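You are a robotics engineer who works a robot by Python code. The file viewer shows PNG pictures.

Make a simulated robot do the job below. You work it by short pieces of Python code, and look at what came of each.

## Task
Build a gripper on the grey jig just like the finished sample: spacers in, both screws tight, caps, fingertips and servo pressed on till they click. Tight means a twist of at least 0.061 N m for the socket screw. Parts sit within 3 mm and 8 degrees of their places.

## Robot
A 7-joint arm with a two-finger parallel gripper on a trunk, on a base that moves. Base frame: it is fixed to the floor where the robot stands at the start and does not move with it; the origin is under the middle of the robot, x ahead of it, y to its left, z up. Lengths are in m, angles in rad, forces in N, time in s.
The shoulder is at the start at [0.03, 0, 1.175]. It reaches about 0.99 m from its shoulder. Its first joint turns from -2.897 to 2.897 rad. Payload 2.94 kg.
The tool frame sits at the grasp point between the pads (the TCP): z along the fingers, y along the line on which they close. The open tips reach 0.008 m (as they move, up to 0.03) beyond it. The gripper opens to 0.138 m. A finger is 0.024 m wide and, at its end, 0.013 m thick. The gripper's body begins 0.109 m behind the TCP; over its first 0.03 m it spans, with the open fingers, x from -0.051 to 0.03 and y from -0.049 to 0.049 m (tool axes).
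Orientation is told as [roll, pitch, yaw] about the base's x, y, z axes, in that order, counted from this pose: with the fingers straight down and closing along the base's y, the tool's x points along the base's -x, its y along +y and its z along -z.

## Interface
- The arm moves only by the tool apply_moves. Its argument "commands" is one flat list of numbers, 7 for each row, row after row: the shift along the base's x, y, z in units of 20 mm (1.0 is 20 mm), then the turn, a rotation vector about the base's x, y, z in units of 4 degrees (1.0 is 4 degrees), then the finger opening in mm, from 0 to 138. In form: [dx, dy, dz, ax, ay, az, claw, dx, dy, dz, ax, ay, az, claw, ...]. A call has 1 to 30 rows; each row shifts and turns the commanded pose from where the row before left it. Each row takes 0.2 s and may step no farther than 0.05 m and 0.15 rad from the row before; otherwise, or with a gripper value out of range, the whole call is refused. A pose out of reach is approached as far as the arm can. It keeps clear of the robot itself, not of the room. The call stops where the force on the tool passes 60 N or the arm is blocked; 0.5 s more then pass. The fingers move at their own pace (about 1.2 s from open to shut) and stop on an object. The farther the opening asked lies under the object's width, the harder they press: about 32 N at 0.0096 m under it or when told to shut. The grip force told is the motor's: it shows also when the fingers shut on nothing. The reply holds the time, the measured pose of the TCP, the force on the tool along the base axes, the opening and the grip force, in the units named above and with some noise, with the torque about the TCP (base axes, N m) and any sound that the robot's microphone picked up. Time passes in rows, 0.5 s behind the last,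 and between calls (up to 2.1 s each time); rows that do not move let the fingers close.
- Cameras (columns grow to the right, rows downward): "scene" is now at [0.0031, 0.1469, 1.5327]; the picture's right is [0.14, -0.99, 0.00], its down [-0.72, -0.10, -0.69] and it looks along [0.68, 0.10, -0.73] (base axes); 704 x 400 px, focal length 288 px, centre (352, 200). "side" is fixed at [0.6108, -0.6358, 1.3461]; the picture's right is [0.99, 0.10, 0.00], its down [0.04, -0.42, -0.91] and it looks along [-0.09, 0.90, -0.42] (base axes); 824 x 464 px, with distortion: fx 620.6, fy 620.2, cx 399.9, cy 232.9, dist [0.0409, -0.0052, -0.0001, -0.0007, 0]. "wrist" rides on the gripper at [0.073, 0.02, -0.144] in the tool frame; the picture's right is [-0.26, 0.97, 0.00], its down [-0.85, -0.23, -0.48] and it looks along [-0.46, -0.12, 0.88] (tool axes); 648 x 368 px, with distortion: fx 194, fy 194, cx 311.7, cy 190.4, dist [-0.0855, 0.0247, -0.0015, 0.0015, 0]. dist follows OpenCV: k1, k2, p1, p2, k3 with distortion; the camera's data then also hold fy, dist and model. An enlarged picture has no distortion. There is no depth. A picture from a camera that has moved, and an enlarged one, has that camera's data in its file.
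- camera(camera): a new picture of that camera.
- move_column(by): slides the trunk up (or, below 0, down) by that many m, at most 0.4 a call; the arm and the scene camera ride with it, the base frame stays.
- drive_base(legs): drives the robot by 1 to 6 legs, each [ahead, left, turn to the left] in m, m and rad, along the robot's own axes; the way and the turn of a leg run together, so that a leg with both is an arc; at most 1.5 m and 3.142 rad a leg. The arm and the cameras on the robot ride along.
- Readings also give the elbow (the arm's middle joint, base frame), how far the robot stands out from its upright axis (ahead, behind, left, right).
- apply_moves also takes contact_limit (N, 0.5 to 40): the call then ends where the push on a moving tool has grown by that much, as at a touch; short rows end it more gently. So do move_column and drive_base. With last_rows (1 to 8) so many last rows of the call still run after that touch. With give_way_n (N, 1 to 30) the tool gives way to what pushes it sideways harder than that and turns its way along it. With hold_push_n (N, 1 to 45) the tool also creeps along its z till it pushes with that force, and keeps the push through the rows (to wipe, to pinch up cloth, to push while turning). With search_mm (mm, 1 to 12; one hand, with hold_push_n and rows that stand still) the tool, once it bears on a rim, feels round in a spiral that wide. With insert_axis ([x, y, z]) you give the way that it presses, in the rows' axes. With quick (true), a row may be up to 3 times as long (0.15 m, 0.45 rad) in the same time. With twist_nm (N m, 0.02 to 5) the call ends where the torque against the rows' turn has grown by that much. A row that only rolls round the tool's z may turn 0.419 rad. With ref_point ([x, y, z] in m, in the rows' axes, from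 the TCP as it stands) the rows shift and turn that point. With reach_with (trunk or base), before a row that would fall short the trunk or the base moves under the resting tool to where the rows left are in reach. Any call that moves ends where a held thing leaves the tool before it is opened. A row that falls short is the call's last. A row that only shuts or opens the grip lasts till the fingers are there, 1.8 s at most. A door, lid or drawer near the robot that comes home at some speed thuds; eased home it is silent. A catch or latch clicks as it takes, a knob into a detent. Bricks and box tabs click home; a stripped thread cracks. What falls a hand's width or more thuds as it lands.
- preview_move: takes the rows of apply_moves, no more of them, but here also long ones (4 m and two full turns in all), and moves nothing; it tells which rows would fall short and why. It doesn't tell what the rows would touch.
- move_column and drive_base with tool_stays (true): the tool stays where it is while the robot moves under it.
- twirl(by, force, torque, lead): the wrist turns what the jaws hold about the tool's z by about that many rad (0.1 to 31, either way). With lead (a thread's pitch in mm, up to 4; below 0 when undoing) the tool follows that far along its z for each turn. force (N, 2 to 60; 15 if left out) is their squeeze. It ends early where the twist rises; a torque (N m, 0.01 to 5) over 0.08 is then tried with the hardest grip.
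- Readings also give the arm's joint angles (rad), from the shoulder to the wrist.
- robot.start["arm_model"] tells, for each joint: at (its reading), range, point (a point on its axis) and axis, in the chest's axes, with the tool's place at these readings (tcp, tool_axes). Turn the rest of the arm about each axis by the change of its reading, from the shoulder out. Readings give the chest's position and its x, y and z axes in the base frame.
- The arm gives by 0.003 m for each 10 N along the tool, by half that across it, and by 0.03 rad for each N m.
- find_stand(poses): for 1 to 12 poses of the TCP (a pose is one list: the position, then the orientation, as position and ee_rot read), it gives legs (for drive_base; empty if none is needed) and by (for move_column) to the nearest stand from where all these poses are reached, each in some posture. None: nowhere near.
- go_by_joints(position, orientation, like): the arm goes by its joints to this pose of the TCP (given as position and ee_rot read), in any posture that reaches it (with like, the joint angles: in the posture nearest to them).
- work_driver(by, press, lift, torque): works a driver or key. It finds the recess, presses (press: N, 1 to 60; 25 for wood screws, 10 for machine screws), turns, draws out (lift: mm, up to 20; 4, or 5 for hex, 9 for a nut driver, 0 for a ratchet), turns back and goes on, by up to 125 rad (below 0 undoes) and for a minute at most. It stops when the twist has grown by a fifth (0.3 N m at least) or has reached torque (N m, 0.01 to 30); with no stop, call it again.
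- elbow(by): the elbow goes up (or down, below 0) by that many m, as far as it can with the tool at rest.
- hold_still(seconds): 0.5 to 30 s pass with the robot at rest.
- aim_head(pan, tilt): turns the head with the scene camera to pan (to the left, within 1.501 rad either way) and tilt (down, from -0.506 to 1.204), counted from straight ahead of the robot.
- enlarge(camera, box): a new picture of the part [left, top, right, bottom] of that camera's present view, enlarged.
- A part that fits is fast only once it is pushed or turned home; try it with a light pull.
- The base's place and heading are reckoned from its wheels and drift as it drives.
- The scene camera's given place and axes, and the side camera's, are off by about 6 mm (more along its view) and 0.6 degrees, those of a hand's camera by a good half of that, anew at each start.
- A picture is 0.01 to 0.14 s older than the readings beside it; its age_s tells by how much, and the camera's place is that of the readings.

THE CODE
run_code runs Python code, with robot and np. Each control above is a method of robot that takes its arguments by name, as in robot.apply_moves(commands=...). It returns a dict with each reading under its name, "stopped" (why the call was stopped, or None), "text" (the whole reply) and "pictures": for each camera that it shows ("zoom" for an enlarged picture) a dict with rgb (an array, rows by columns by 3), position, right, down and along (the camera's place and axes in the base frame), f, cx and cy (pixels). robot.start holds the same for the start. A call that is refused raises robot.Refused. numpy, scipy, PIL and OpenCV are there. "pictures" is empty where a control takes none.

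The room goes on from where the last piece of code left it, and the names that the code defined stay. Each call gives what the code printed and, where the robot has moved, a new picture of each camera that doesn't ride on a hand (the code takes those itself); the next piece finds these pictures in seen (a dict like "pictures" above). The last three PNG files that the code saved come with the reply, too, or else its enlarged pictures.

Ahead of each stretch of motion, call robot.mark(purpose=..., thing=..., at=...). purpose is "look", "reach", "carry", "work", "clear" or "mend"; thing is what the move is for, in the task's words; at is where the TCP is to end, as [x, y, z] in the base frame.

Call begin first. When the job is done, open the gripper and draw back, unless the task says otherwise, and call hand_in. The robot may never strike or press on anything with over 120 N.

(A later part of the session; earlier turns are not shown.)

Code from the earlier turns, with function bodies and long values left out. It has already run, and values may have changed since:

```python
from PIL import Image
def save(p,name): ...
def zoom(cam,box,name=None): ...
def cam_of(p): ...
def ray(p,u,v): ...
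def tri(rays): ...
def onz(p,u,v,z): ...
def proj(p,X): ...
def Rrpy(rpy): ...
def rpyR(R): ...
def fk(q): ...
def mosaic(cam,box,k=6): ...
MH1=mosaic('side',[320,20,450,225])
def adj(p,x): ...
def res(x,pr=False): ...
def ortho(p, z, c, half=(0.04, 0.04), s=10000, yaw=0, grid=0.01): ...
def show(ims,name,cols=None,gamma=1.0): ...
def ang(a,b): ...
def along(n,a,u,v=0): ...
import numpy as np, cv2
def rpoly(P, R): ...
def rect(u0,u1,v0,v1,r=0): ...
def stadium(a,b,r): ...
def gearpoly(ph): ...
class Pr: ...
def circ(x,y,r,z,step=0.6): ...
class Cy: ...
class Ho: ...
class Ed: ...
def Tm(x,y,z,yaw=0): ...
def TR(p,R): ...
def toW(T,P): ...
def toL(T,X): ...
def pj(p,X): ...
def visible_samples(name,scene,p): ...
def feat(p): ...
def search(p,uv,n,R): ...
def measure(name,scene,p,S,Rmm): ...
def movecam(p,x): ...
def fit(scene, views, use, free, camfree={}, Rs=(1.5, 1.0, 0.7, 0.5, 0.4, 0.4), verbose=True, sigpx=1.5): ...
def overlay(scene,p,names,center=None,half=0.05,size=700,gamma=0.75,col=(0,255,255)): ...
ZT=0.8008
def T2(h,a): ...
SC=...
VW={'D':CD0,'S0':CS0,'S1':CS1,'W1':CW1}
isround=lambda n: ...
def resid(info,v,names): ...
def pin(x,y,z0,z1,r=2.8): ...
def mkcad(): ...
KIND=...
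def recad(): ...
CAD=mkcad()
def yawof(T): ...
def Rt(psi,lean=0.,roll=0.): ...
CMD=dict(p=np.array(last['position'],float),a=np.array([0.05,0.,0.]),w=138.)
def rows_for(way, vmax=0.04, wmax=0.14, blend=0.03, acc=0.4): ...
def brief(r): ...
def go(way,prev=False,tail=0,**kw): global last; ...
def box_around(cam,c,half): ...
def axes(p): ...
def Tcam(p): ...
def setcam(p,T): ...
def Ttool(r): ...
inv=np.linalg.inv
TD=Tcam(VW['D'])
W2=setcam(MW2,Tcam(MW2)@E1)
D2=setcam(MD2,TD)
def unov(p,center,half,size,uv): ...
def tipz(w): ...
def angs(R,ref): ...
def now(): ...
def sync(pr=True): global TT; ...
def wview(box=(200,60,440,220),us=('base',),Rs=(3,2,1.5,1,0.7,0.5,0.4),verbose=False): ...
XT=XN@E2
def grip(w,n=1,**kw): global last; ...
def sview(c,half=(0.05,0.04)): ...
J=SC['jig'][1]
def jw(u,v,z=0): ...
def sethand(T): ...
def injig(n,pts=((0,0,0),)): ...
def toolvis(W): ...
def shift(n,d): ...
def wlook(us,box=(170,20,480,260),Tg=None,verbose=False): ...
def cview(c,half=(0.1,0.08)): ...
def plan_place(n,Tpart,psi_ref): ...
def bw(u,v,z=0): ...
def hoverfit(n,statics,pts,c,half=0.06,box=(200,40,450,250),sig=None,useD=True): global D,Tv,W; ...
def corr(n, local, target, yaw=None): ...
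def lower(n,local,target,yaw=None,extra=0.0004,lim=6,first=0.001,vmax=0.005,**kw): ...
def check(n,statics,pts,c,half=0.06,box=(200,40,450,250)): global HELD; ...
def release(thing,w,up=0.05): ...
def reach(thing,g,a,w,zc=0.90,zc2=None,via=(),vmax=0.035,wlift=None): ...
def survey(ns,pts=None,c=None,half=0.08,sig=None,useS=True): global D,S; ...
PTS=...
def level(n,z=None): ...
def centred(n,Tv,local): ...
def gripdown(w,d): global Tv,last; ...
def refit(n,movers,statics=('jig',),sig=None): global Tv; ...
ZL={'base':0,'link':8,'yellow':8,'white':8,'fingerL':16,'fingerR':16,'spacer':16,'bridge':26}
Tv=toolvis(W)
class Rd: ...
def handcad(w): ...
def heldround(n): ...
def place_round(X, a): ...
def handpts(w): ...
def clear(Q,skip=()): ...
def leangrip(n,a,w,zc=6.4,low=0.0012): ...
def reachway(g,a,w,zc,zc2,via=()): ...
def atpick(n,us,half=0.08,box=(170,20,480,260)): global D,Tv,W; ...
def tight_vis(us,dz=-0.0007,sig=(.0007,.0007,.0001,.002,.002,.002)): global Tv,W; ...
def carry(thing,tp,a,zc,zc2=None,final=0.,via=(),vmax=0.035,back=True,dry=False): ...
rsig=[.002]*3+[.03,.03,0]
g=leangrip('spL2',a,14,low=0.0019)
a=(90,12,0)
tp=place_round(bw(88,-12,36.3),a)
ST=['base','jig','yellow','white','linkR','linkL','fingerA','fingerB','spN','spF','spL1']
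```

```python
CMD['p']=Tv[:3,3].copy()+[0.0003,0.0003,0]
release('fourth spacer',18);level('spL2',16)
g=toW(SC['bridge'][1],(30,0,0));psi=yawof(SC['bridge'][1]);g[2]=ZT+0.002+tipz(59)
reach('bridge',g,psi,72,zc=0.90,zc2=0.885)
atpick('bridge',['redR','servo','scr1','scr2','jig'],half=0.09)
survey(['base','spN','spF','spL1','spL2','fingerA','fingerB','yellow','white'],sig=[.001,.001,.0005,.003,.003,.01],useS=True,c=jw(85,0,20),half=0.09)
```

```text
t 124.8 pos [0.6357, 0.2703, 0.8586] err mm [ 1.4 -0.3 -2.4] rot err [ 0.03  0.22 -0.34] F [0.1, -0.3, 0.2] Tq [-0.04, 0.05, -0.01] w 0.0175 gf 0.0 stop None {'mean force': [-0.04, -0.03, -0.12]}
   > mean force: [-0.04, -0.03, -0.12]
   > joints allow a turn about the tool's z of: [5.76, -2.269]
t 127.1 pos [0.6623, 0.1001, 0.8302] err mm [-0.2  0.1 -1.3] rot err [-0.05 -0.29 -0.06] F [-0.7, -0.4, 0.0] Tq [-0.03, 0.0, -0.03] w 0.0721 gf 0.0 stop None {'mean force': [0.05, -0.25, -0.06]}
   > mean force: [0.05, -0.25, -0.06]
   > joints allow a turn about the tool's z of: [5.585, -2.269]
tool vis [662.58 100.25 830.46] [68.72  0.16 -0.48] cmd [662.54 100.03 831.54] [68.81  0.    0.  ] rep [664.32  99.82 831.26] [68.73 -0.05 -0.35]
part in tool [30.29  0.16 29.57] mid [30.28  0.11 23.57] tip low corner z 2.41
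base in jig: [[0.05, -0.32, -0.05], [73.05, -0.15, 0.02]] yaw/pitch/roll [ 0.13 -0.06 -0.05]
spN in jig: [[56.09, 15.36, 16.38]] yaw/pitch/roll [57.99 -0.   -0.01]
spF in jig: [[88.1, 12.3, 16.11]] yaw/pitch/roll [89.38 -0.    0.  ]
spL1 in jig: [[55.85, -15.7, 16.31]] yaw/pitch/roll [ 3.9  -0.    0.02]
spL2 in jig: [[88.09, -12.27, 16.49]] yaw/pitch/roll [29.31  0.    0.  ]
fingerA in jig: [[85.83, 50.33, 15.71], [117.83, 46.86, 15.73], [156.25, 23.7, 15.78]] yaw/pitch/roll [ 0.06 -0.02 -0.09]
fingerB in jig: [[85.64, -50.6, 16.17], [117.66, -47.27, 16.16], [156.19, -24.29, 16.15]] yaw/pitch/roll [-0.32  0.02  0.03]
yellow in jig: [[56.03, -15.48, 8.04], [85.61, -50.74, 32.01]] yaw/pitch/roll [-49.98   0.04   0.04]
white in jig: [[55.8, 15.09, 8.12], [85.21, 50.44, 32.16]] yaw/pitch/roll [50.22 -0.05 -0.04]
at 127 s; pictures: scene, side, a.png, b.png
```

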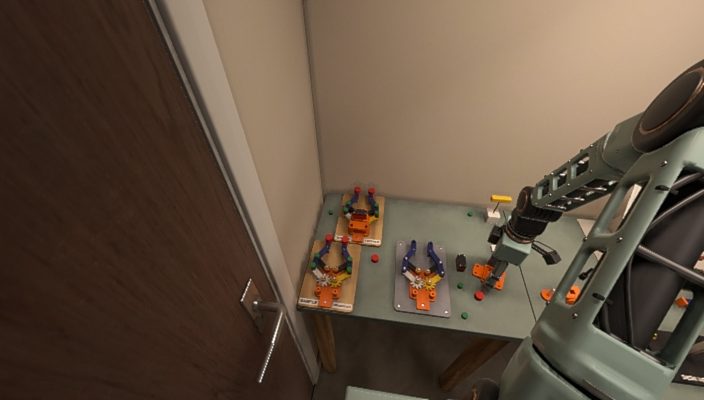

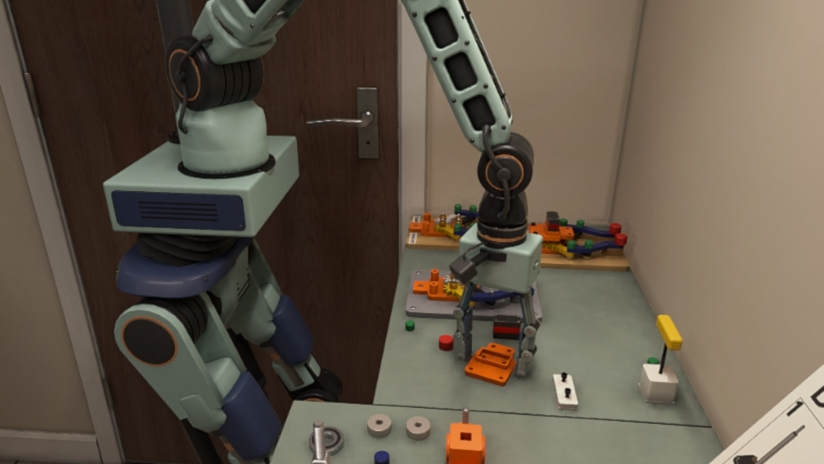

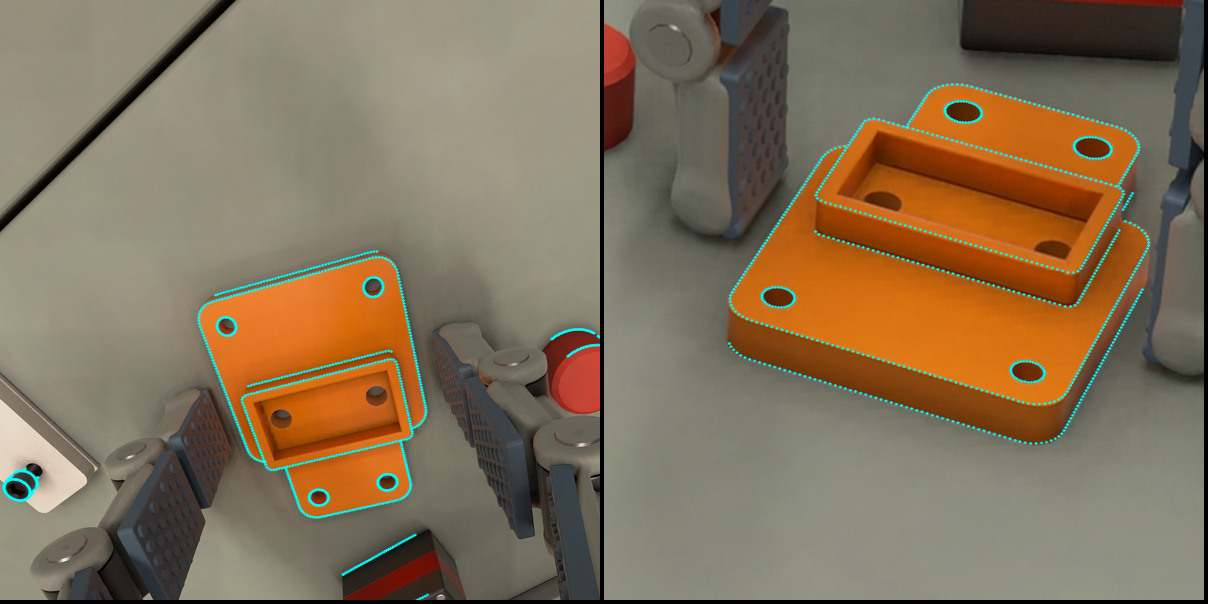

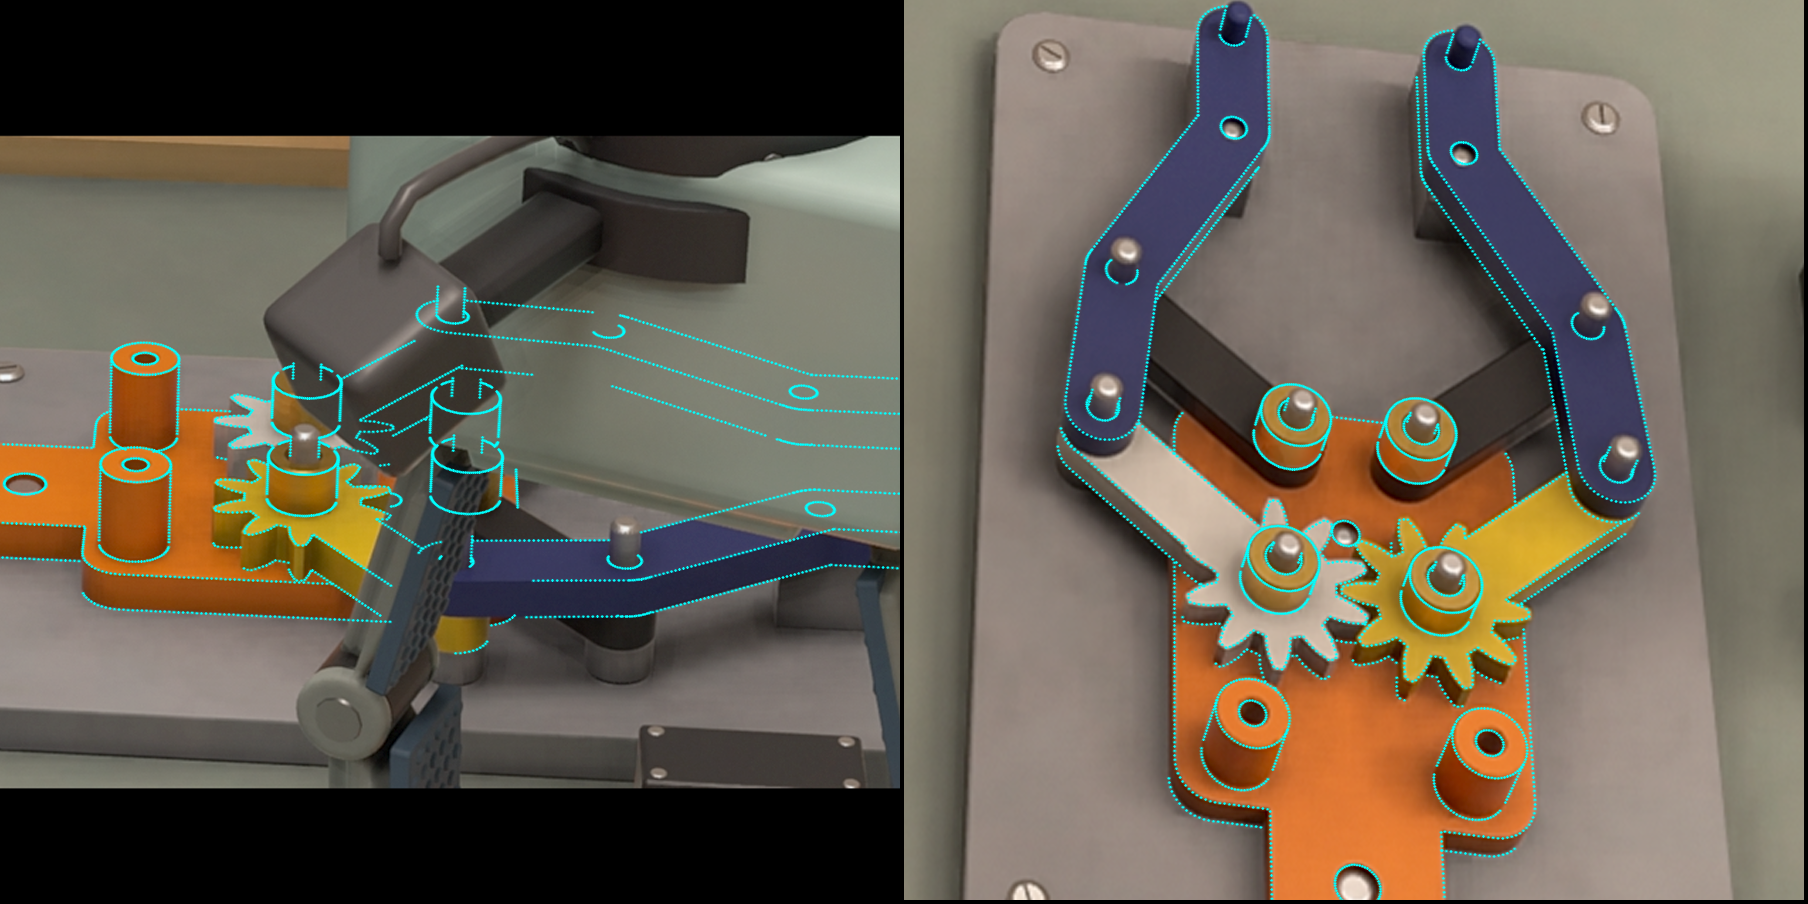

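```python
class Ed2(Ed):
    def samples(s,c): return [(a,b,w,'hole') for a,b,w,l in s.p.samples(c)]
CAD['bridge'][2]=Ed2(rect(22.4,43.6,-20.7,20.7),15.05);recad()
for n in ('base','spN','spF','spL1','spL2','fingerA','fingerB','yellow','white'): level(n,ZL[KIND[n]])
grip(50,2)
HELD=centred('bridge',Tv,(30,0,4))
tp,ta=plan_place('bridge',Tm(*bw(23,0,36.5),np.radians(yawof(SC['base'][1]))),0);print(tp,ta)
carry('bridge',tp,ta[0],0.895,final=0.0105)
ST=['base','jig','yellow','white','linkR','linkL','fingerA','fingerB','spN','spF','spL1','spL2']
T=hoverfit('bridge',ST,PTS['bridge'],jw(55,0,30),half=0.07,box=(170,20,480,260))
refit('bridge',['base','yellow','fingerB','fingerA']);print(toL(J,bw(23,22,32)),toL(J,bw(23,-22,32)),toL(J,bw(88,0,32)))
```

```text
t 128.1 pos [0.6622, 0.1, 0.8303] err mm [-0.3 -0.  -1.2] rot err [-0.03  0.07  0.  ] F [0.0, -1.3, 0.2] Tq [0.0, -0.01, 0.02] w 0.0585 gf 26.1 stop None {'mean force': [-0.01, -0.03, 0.01]}
   > mean force: [-0.01, -0.03, 0.01]
   > joints allow a turn about the tool's z of: [5.585, -2.269]
[0.599 0.288 0.877] [ 0.4465  0.1589 -0.482 ]
clearance mm {'table': 1.3}
t 131.3 pos [0.6005, 0.2889, 0.8758] err mm [ 1.5  0.9 -1.2] rot err [-0.12  0.06  0.24] F [-0.8, -0.2, 0.3] Tq [-0.02, -0.04, 0.02] w 0.0585 gf 25.3 stop None {'mean force': [-0.38, -0.24, -0.97]}
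   > mean force: [-0.38, -0.24, -0.97]
   > joints allow a turn about the tool's z of: [4.014, -4.014]
   bridge d mm [ 0.02  0.23 -0.56] deg [-0.39 -0.27 -0.04] | sd [0.03 0.04 0.04] [0.07 0.04 0.03]
   W d mm [-0.28  0.01 -0.13] deg [-0.01 -0.07  0.01] | sd [0.09 0.17 0.07] [0.04 0.03 0.01]
bridge in jig: [[22.7, 22.3, 35.86], [22.91, -21.7, 35.96], [87.8, 0.6, 36.07]] yaw/pitch/roll [ 0.27 -0.14 -0.14]
tool vis [598.67 288.3  876.83] [ 0.63  0.1  -0.23] cmd [598.97 288.   876.95] [0.45 0.   0.  ] rep [599.51 289.03 875.94] [ 0.66 -0.01 -0.13]
bridge in jig: [[22.69, 22.41, 35.79], [22.9, -21.59, 35.91], [87.79, 0.73, 36.01]] yaw/pitch/roll [ 0.28 -0.14 -0.15]
base in jig: [[0.03, -0.29, 0.0], [73.03, -0.1, 0.0]] yaw/pitch/roll [0.15 0.   0.  ]
yellow in jig: [[55.9, -15.49, 8.0], [85.51, -50.69, 32.0]] yaw/pitch/roll [-49.92   0.     0.  ]
fingerB in jig: [[85.68, -50.54, 16.0], [117.71, -47.23, 16.0], [156.24, -24.26, 16.0]] yaw/pitch/roll [-0.34  0.    0.  ]
fingerA in jig: [[85.39, 50.68, 16.0], [117.39, 47.17, 16.0], [155.77, 23.94, 16.0]] yaw/pitch/roll [-0.03  0.    0.  ]
tool vis [598.64 288.48 876.78] [ 0.64  0.12 -0.37] cmd [598.97 288.   876.95] [0.45 0.   0.  ] rep [599.51 289.03 875.94] [ 0.66 -0.01 -0.13]
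[22.9748 21.7725 32.    ] [ 23.0894 -22.2274  32.    ] [88.0319 -0.0582 32.    ]
at 131 s; pictures: scene, side, a.png
```

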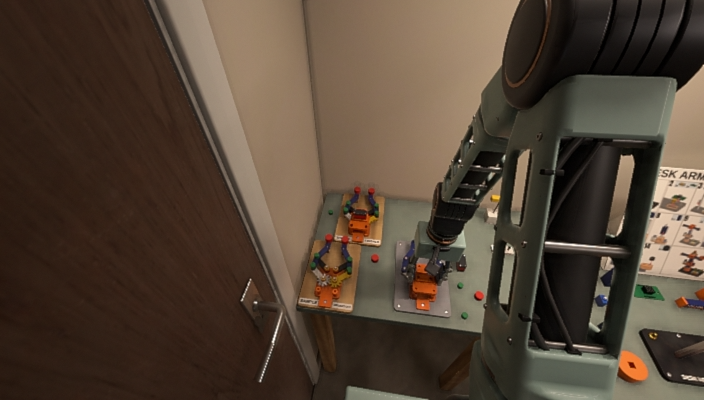

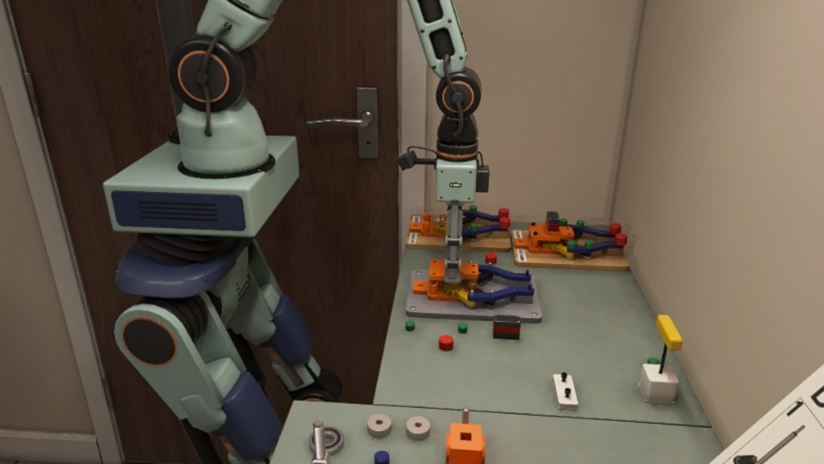

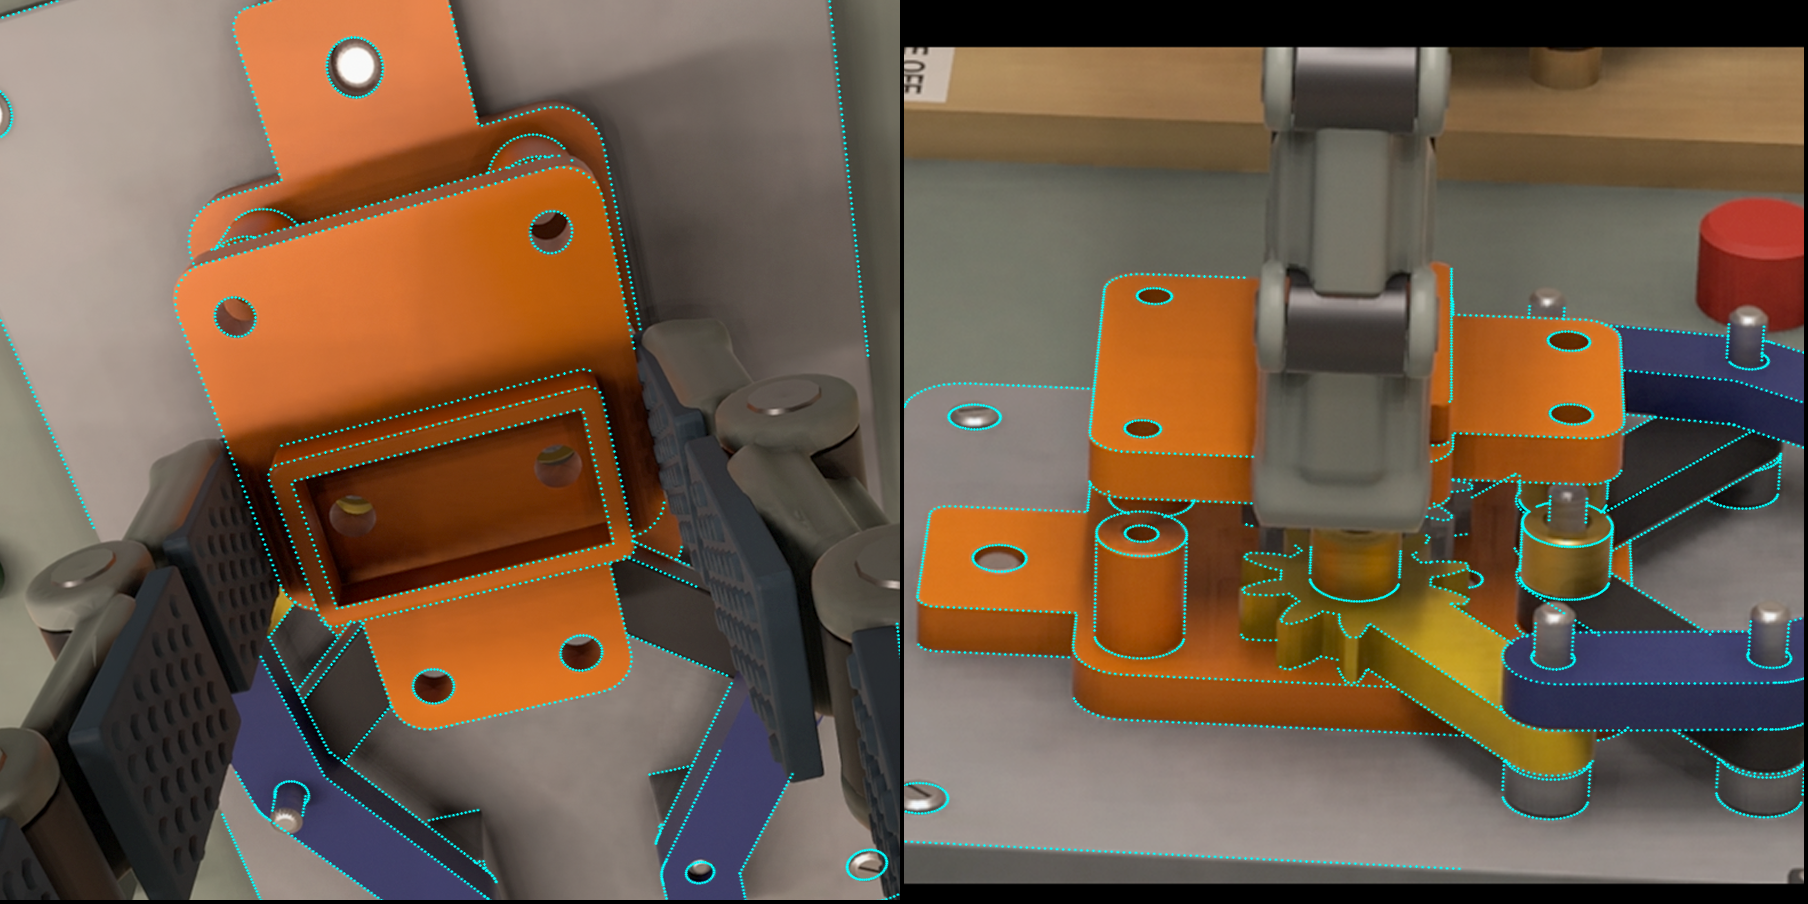

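```python
HELD=inv(Tv)@SC['bridge'][1]
lower('bridge',(33,0,0),bw(56,0.1,26),yawof(SC['base'][1]),first=0.0015,extra=0.0004,vmax=0.003)
T=hoverfit('bridge',ST,PTS['bridge'],jw(55,0,25),half=0.07,box=(170,20,480,260))
refit('bridge',['base','yellow','fingerB','fingerA']);print(toL(J,bw(23,22,32)),toL(J,bw(23,-22,32)),toL(J,bw(88,0,32)))
```

```text
correction [ 0.24 -0.6  -9.93] -0.14
t 132.8 pos [0.6011, 0.288, 0.8662] err mm [ 1.9  0.6 -0.4] rot err [ 0.   -0.06 -0.2 ] F [0.6, 0.2, 3.8] Tq [0.06, 0.13, -0.04] w 0.0585 gf 25.6 stop None {}
   > joints allow a turn about the tool's z of: [4.014, -4.014]
   bridge d mm [-0.02  0.01 -0.01] deg [ 0.05 -0.04  0.03] | sd [0.02 0.04 0.04] [0.07 0.05 0.03]
   W d mm [-0.09  0.1  -0.04] deg [-0.03 -0.03  0.  ] | sd [0.09 0.15 0.07] [0.04 0.03 0.01]
bridge in jig: [[22.86, 21.86, 26.42], [22.72, -22.14, 26.49], [87.79, -0.34, 26.51]] yaw/pitch/roll [-0.18 -0.05 -0.08]
tool vis [598.7  287.68 867.33] [ 0.15  0.02 -0.37] cmd [599.21 287.39 866.63] [0.31 0.   0.  ] rep [600.4  287.66 867.49] [ 0.07 -0.09 -0.01]
bridge in jig: [[22.85, 21.95, 26.36], [22.72, -22.05, 26.43], [87.78, -0.25, 26.48]] yaw/pitch/roll [-0.17 -0.07 -0.1 ]
base in jig: [[0.0, -0.22, 0.0], [73.0, -0.13, 0.0]] yaw/pitch/roll [0.07 0.   0.  ]
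yellow in jig: [[55.9, -15.43, 8.0], [85.58, -50.57, 32.0]] yaw/pitch/roll [-49.82   0.     0.  ]
fingerB in jig: [[85.74, -50.47, 16.0], [117.76, -47.16, 16.0], [156.29, -24.19, 16.0]] yaw/pitch/roll [-0.34  0.    0.  ]
fingerA in jig: [[85.46, 50.71, 16.0], [117.46, 47.21, 16.0], [155.86, 24.01, 16.0]] yaw/pitch/roll [0. 0. 0.]
tool vis [598.65 287.81 867.31] [ 0.16  0.05 -0.46] cmd [599.21 287.39 866.63] [0.31 0.   0.  ] rep [600.4  287.66 867.49] [ 0.07 -0.09 -0.01]
[22.978  21.8111 32.    ] [ 23.0292 -22.1889  32.    ] [88.0035 -0.1133 32.    ]
at 133 s; pictures: scene, side, a.png
```

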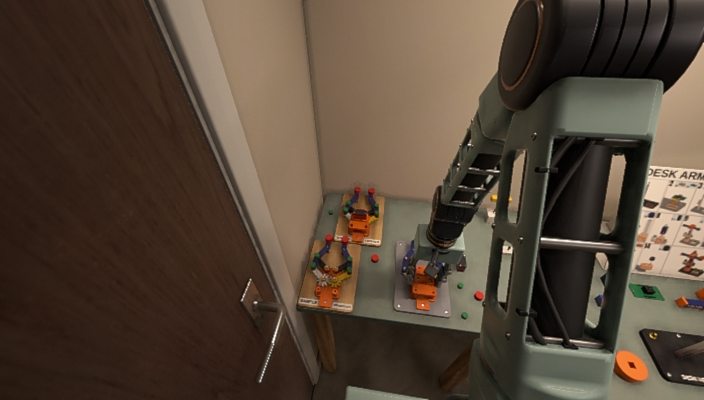

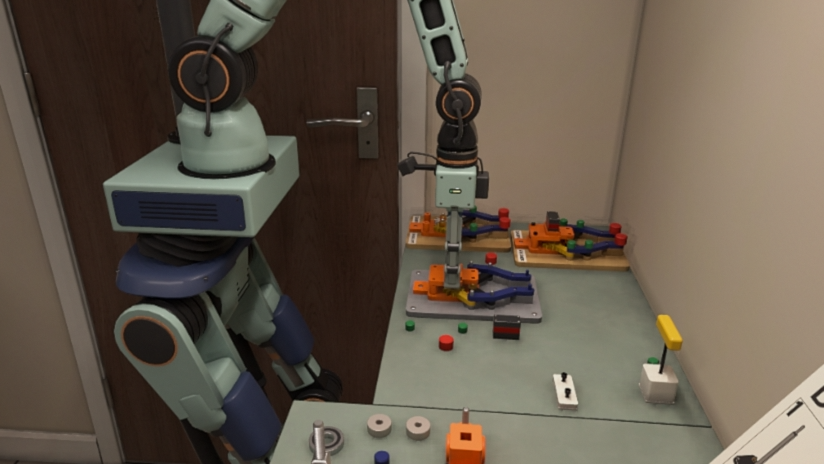

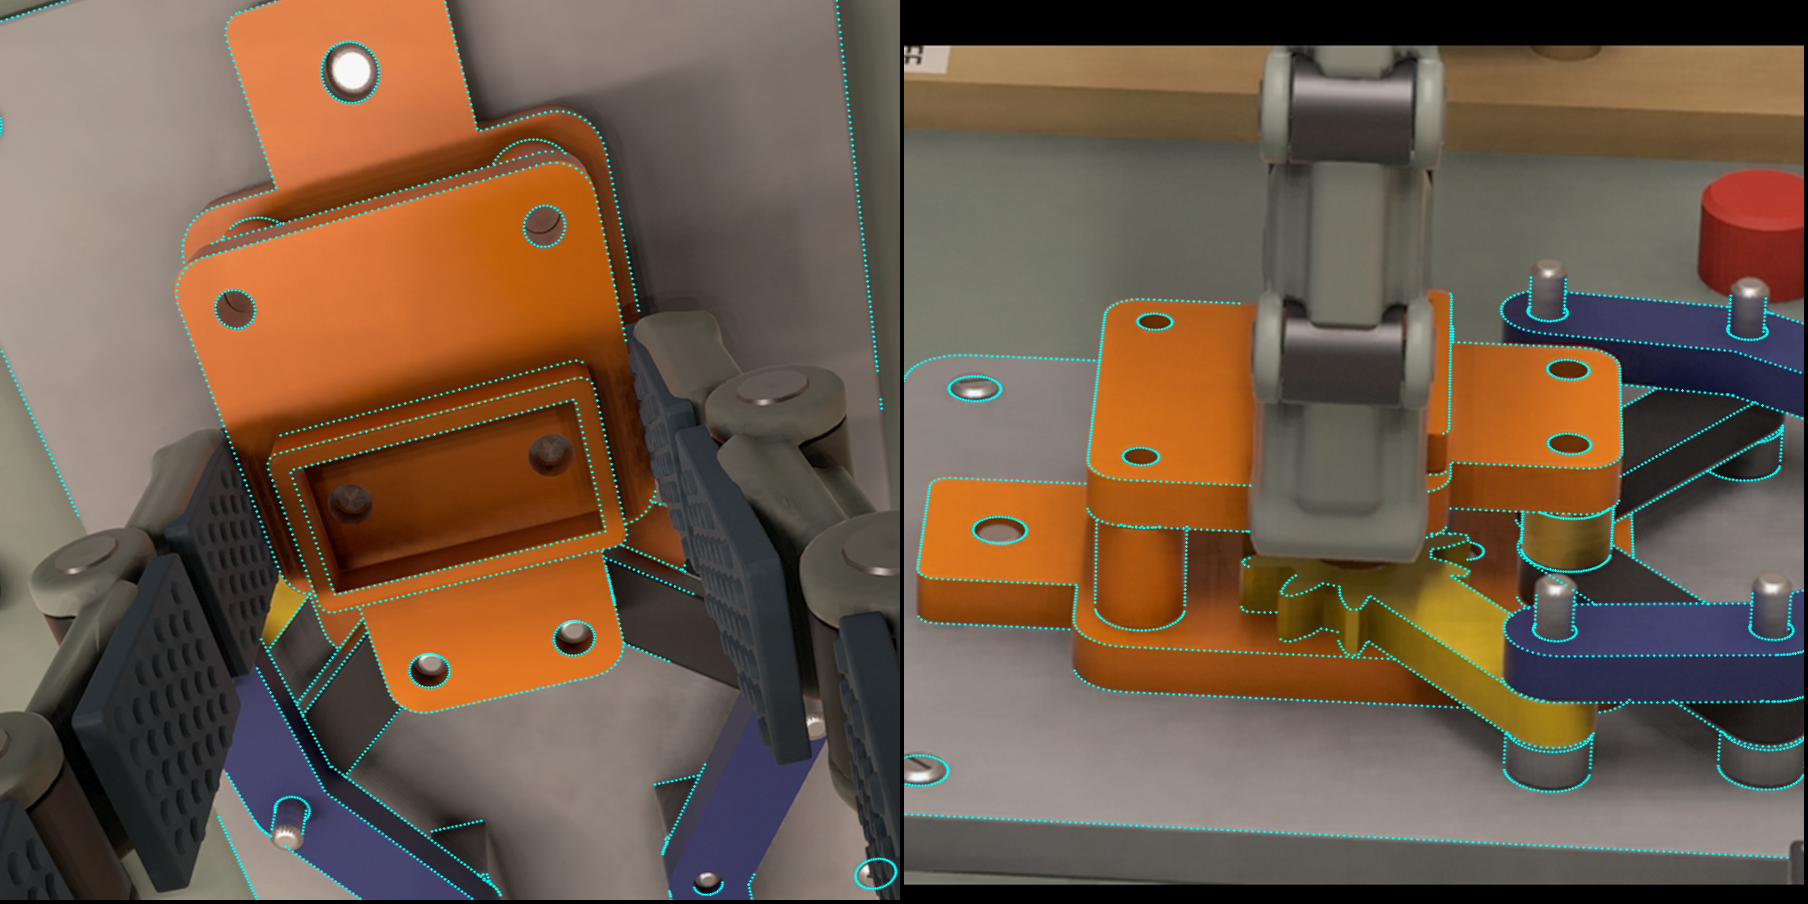

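```python
release('bridge',68);ZL['bridge']=26.3;level('bridge',26.3)
g=SC['scr1'][1][:3,3]+[0,0,-0.0058+tipz(8)];print(g)
reach('screw',g,0,17,zc=0.905,zc2=0.885)
CAD['holder']=[Pr(rect(-12,12,-30,30,4),0,10,wb=0)];
atpick('scr1',['scr2','servo','redR','capN2','jig'],half=0.05)
survey(['base','bridge'],sig=[.001,.001,.0005,.003,.003,.01],useS=True,c=jw(55,0,20),half=0.07)
```

```text
t 133.6 pos [0.5995, 0.2882, 0.8653] err mm [ 0.3  0.8 -1.3] rot err [ 0.11  0.   -0.2 ] F [0.0, -0.4, -0.3] Tq [0.02, 0.01, -0.03] w 0.0678 gf 0.0 stop None {'mean force': [0.12, 0.03, 1.18]}
   > mean force: [0.12, 0.03, 1.18]
   > joints allow a turn about the tool's z of: [4.014, -4.014]
[0.755  0.0632 0.846 ]
t 136.5 pos [0.756, 0.0627, 0.845] err mm [ 1.  -0.5 -1. ] rot err [-0.11  0.11 -0.11] F [0.2, 0.1, 0.7] Tq [0.02, 0.01, 0.0] w 0.0173 gf 0.0 stop None {'mean force': [0.12, -0.36, 0.03]}
   > mean force: [0.12, -0.36, 0.03]
   > joints allow a turn about the tool's z of: [4.014, -3.316]
tool vis [755.29  62.75 843.93] [ 0.16 -0.47  0.17] cmd [755.04  63.16 846.01] [0. 0. 0.] rep [755.68  62.88 844.79] [-0.17 -0.11 -0.08]
part in tool [ 0.07  0.34 21.19] mid [ 0.12  0.36 15.19] tip low corner z 13.57
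base in jig: [[0.05, -0.32, -0.03], [73.05, -0.22, 0.03]] yaw/pitch/roll [ 0.07 -0.05 -0.06]
bridge in jig: [[22.92, 21.81, 26.36], [22.77, -22.19, 26.33], [87.84, -0.41, 25.94]] yaw/pitch/roll [-0.19  0.36  0.03]
at 137 s; pictures: scene, side, a.png, b.png
```

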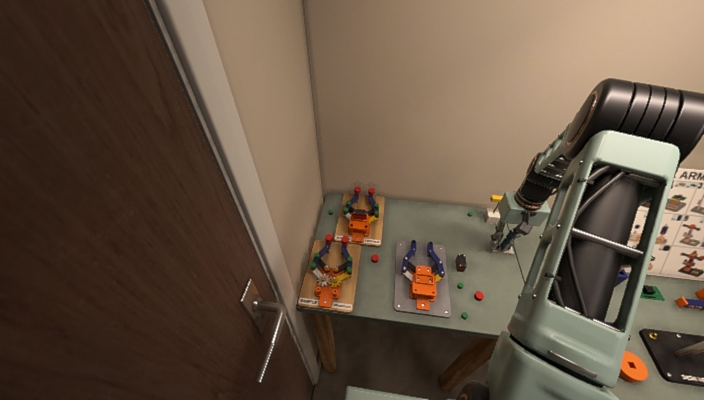

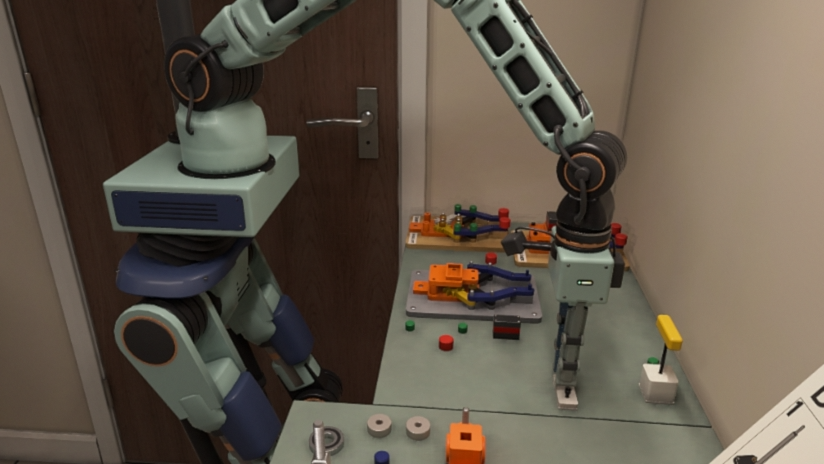

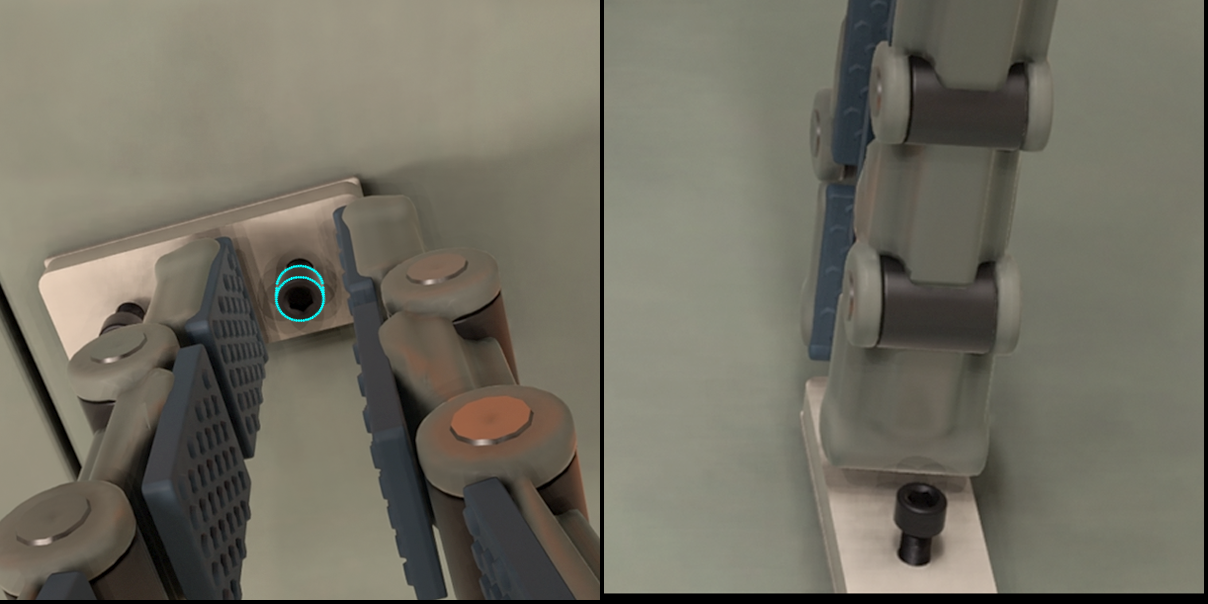

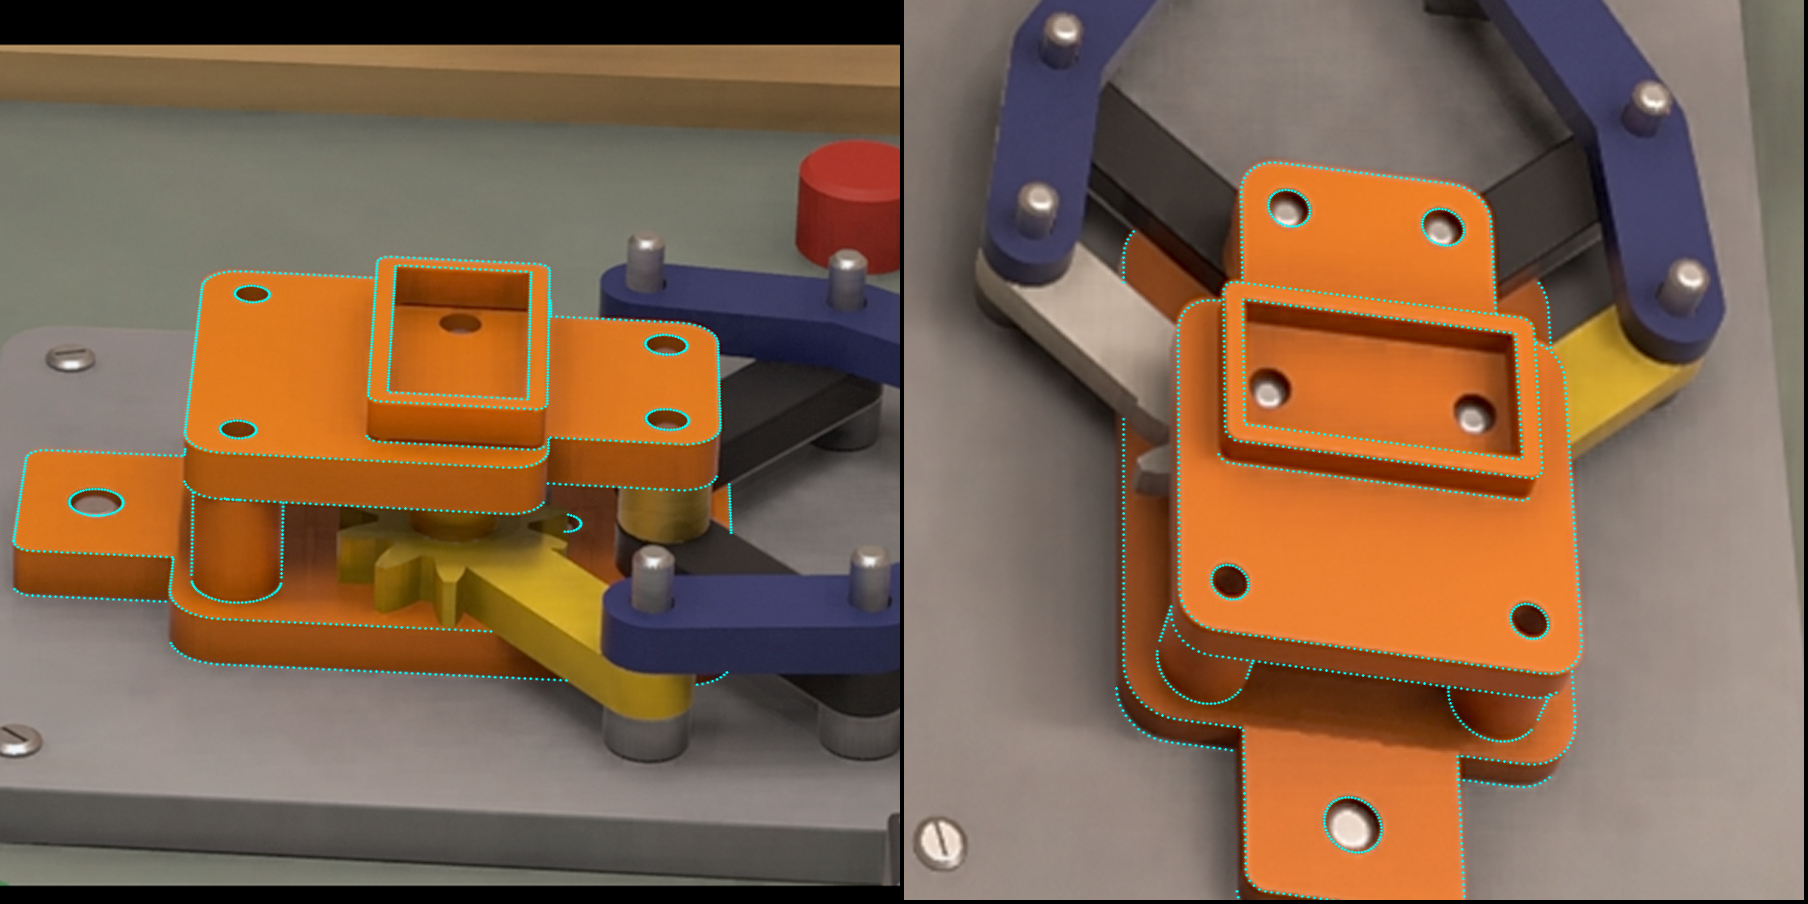

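```python
Ta=Tcam(W2)@inv(XT);Tb=Tcam(VW['W1'])@inv(XT);DH=setcam(MH1,TD)
def rayT(p,T,uv):
    o,d=ray(p,uv[0]+.5,uv[1]+.5);return toL(T,o)*1e-3,d@T[:3,:3]
sp=[]
for a_,b_ in zip([(886,561),(966,515),(856,731),(934,680)],[(353,305),(570,308),(357,521),(569,525)]):
    X,e=tri([rayT(D2,Ta,a_),rayT(DH,Tb,b_)]);sp.append(X*1e3);print(X*1e3,e[0]*1e3)
sp=np.array(sp);print(sp.mean(0))
```

```text
[  20.9889  -47.5487 -164.7821] 0.30805379727153154
[ -21.0187  -47.7333 -164.8042] 0.1794714960832945
[  20.9849  -47.7828 -122.7186] 0.1857438103463324
[ -21.0355  -47.6279 -122.7525] 0.11765066495738948
[  -0.0201  -47.6732 -143.7643]
at 137 s; pictures: none, as the robot has not moved
```

```python
CAD['face']=[Ho(x,z,2.1,0) for x in (21,-21) for z in (21,-21)]+[Ed2(stadium((-5.6,0),(5.6,0),4.0),0,1.)]
def TF(s): return TR([0,-0.0475*s,-0.14376],np.array([[1,0,0],[0,0,1],[0,-1,0.]]).T if s>0 else np.array([[-1,0,0],[0,0,1],[0,1,0.]]).T)
def sidehand(Tg,show_=False,sig=(.002,.0003,.002,.002,.004,.002)):
    s=1 if Tg[:3,1]@(TD[:3,3]-Tg[:3,3])<0 else -1
    T=Tg@TF(s);Dh=sview(T[:3,3],(0.05,0.036));S_={'face':(CAD['face'],T)}
    info=fit(S_,{'D':Dh},{'D':['face']},{'face':list(sig)},{},Rs=(2.5,2,1.5,1,0.7,0.5,0.4),verbose=False)
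    Tn=S_['face'][1]@inv(TF(s));print('side tool',np.round(Tn[:3,3]*1e3,2),np.round(angs(Tn[:3,:3],CMD['a'][0]),2))
    if show_: Image.fromarray(overlay(S_,Dh,['face'],T[:3,3],0.04,500)).save('c.png')
    return Tn
Tn=sidehand(TR(CMD['p']+[0,0,-0.001],Rt(*CMD['a'])),True)
tight_vis(['scr1'],dz=Tn[2,3]-CMD['p'][2]);print(toL(Tv,SC['scr1'][1][:3,3]),tipz(8))
```

```text
side tool [754.54  63.08 845.68] [-0.03 -0.05 -0.02]
tool vis [754.38  63.06 845.61] [-0.01 -0.05 -0.  ] cmd [755.04  63.16 846.01] [0. 0. 0.] rep [755.68  62.88 844.79] [-0.17 -0.11 -0.08]
[-0.6802  0.1046 22.8741] 0.02906591658786111
at 137 s; pictures: c.png
```

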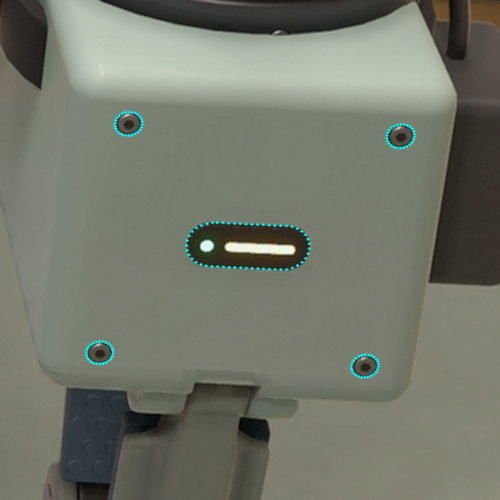

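```python
grip(1,2);HELD=centred('scr1',Tv,(0,0,-3))
def brw(u,v,z): return toW(SC['bridge'][1],(u,v,z))
tp=place_round(brw(0,22,8+25.5),0.3)
p0=CMD['p'].copy();robot.mark(purpose='carry',thing='screw',at=(tp-[0,0,0.013]).tolist())
go([(p0+[0,0,0.022],),(p0+[0,0,0.065],),(tp+[0,0,0.018],0.3),(tp,)],tail=2,vmax=0.03,blend=0.02,acc=0.3)
ST=['base','jig','bridge','fingerA','fingerB']
W=wlook(ST,(200,40,450,250));Tv=toolvis(W);Tn=sidehand(Tv)
SC['scr1']=(CAD['screw'],Tv@HELD);c=brw(0,22,20)
D=sview(c,(0.1,0.055))
show([overlay(SC,W,['scr1','bridge'],c,0.025,800),overlay(SC,D,['scr1','bridge'],c,0.025,800)],'a.png')
```

```text
t 137.5 pos [0.7558, 0.0631, 0.8449] err mm [ 0.8 -0.1 -1.1] rot err [ 0.    0.11 -0.11] F [-0.8, -0.8, -0.4] Tq [0.01, -0.03, 0.04] w 0.0075 gf 32.0 stop None {'mean force': [-0.12, -0.02, -0.06]}
   > mean force: [-0.12, -0.02, -0.06]
   > joints allow a turn about the tool's z of: [4.014, -3.316]
t 141.2 pos [0.5695, 0.3078, 0.8926] err mm [ 1.5 -1.8 -0.9] rot err [ 0.    0.   -0.41] F [-0.1, 0.7, 0.0] Tq [0.01, 0.01, 0.0] w 0.0075 gf 31.9 stop None {'mean force': [0.3, 0.11, -0.52]}
   > mean force: [0.3, 0.11, -0.52]
   > joints allow a turn about the tool's z of: [4.014, -4.189]
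tool vis [567.92 308.28 893.21] [-0.11  0.06 -0.25] cmd [568.01 309.56 893.53] [0.3 0.  0. ] rep [570.17 308.71 893.25] [-0.19 -0.07 -0.1 ]
side tool [568.12 308.3  893.19] [-0.11 -0.02 -0.25]
at 141 s; pictures: scene, side, a.png
```

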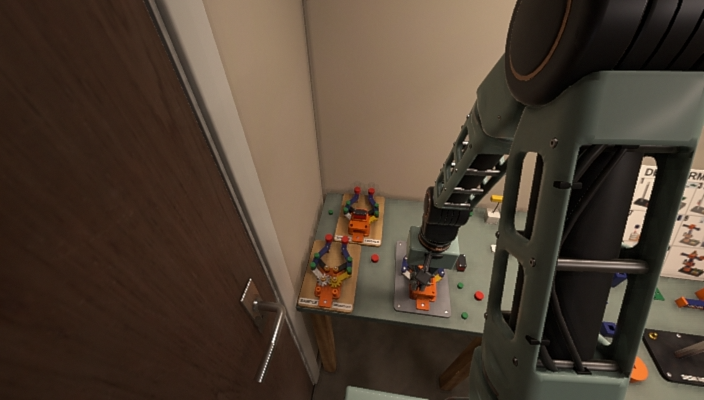

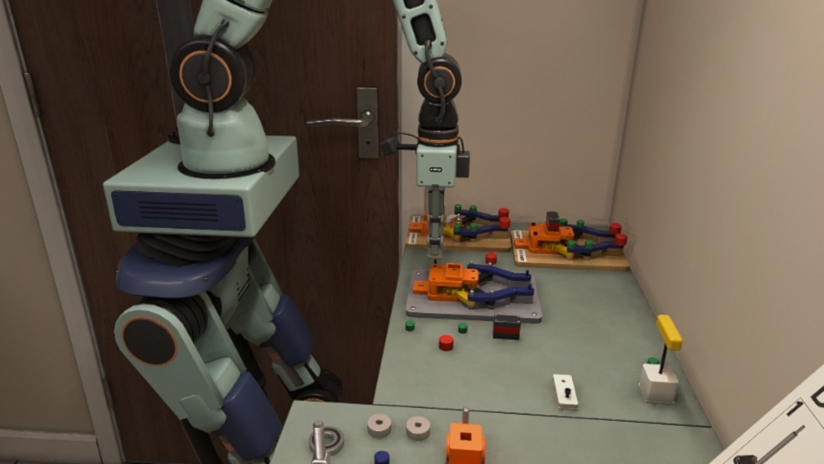

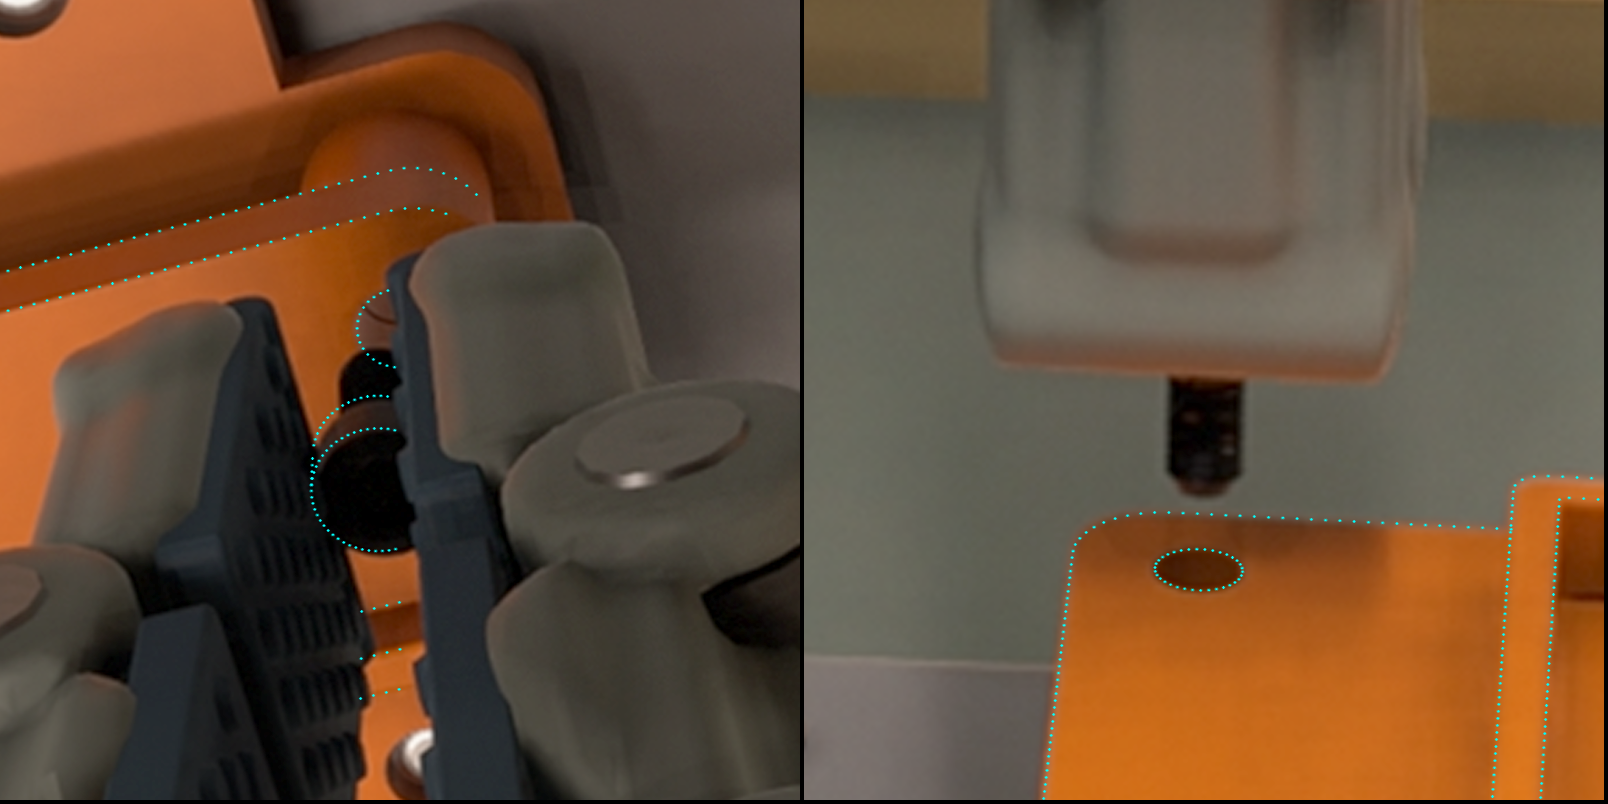

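```python
def screwcad(L): return [Rd(3.95,-5.3,0,0.35,rim=0.2),Cy(0,0,2.32,-L+0.9,-5.3,wt=0,wb=0.6),Cy(0,0,1.5,-L,-L+0.9,wt=0,wb=0.6,ws=0)]
for L in (18.5,19,19.5):
    SC['scr1']=(screwcad(L),Tv@HELD)
    info=fit(SC,{'W':W,'D':D},{'W':['scr1'],'D':['scr1']},{'scr1':[.001,.0005,.0002,.02,.05,0]},{},Rs=(1,0.8,0.7,0.5,0.4,0.4),verbose=False)
    print(L,[np.round(toL(SC['bridge'][1],toW(SC['scr1'][1],p)),2) for p in ((0,0,0),(0,0,-L))]);resid(info,'D',['scr1']);resid(info,'W',['scr1'])
L=19;CAD['screw']=screwcad(L);SC['scr1']=(CAD['screw'],Tv@HELD);recad()
fit(SC,{'W':W,'D':D},{'W':['scr1'],'D':['scr1']},{'scr1':[.001,.0005,.0002,.02,.05,0]},{},Rs=(1,0.8,0.7,0.5,0.4,0.4),verbose=False)
show([overlay(SC,W,['scr1','bridge'],c,0.018,700),overlay(SC,D,['scr1','bridge'],c,0.018,700)],'a.png')
```

```text
18.5 [array([ 0.22, 20.73, 33.24]), array([ 0.25, 20.44, 14.74])]
D scr1 1cbot:0.21(0.29) 1sil:-0.03(0.04) 2cbot:0.01(0.09)
W scr1 0bot:0.03(0.12) 0far:0.00(0.10) 0rim:0.01(0.13) 0sil:0.11(0.22) 1cbot:0.02(0.02) 1sil:0.08(0.02)
19 [array([ 0.19, 20.74, 33.28]), array([ 0.4 , 20.42, 14.28])]
D scr1 1cbot:0.23(0.25) 1sil:-0.07(0.15) 2cbot:0.42(0.14)
W scr1 0bot:0.02(0.12) 0far:0.00(0.10) 0rim:0.04(0.13) 0sil:0.12(0.21) 1cbot:0.06(0.03) 1sil:0.09(0.01)
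19.5 [array([ 0.21, 20.75, 33.2 ]), array([ 0.65, 20.33, 13.71])]
D scr1 1cbot:0.52(0.05) 1sil:0.01(0.34) 2cbot:-0.30(0.41)
W scr1 0bot:-0.00(0.11) 0far:0.01(0.10) 0rim:0.05(0.13) 1cbot:0.05(0.03) 1sil:0.09(0.02)
at 141 s; pictures: a.png
```

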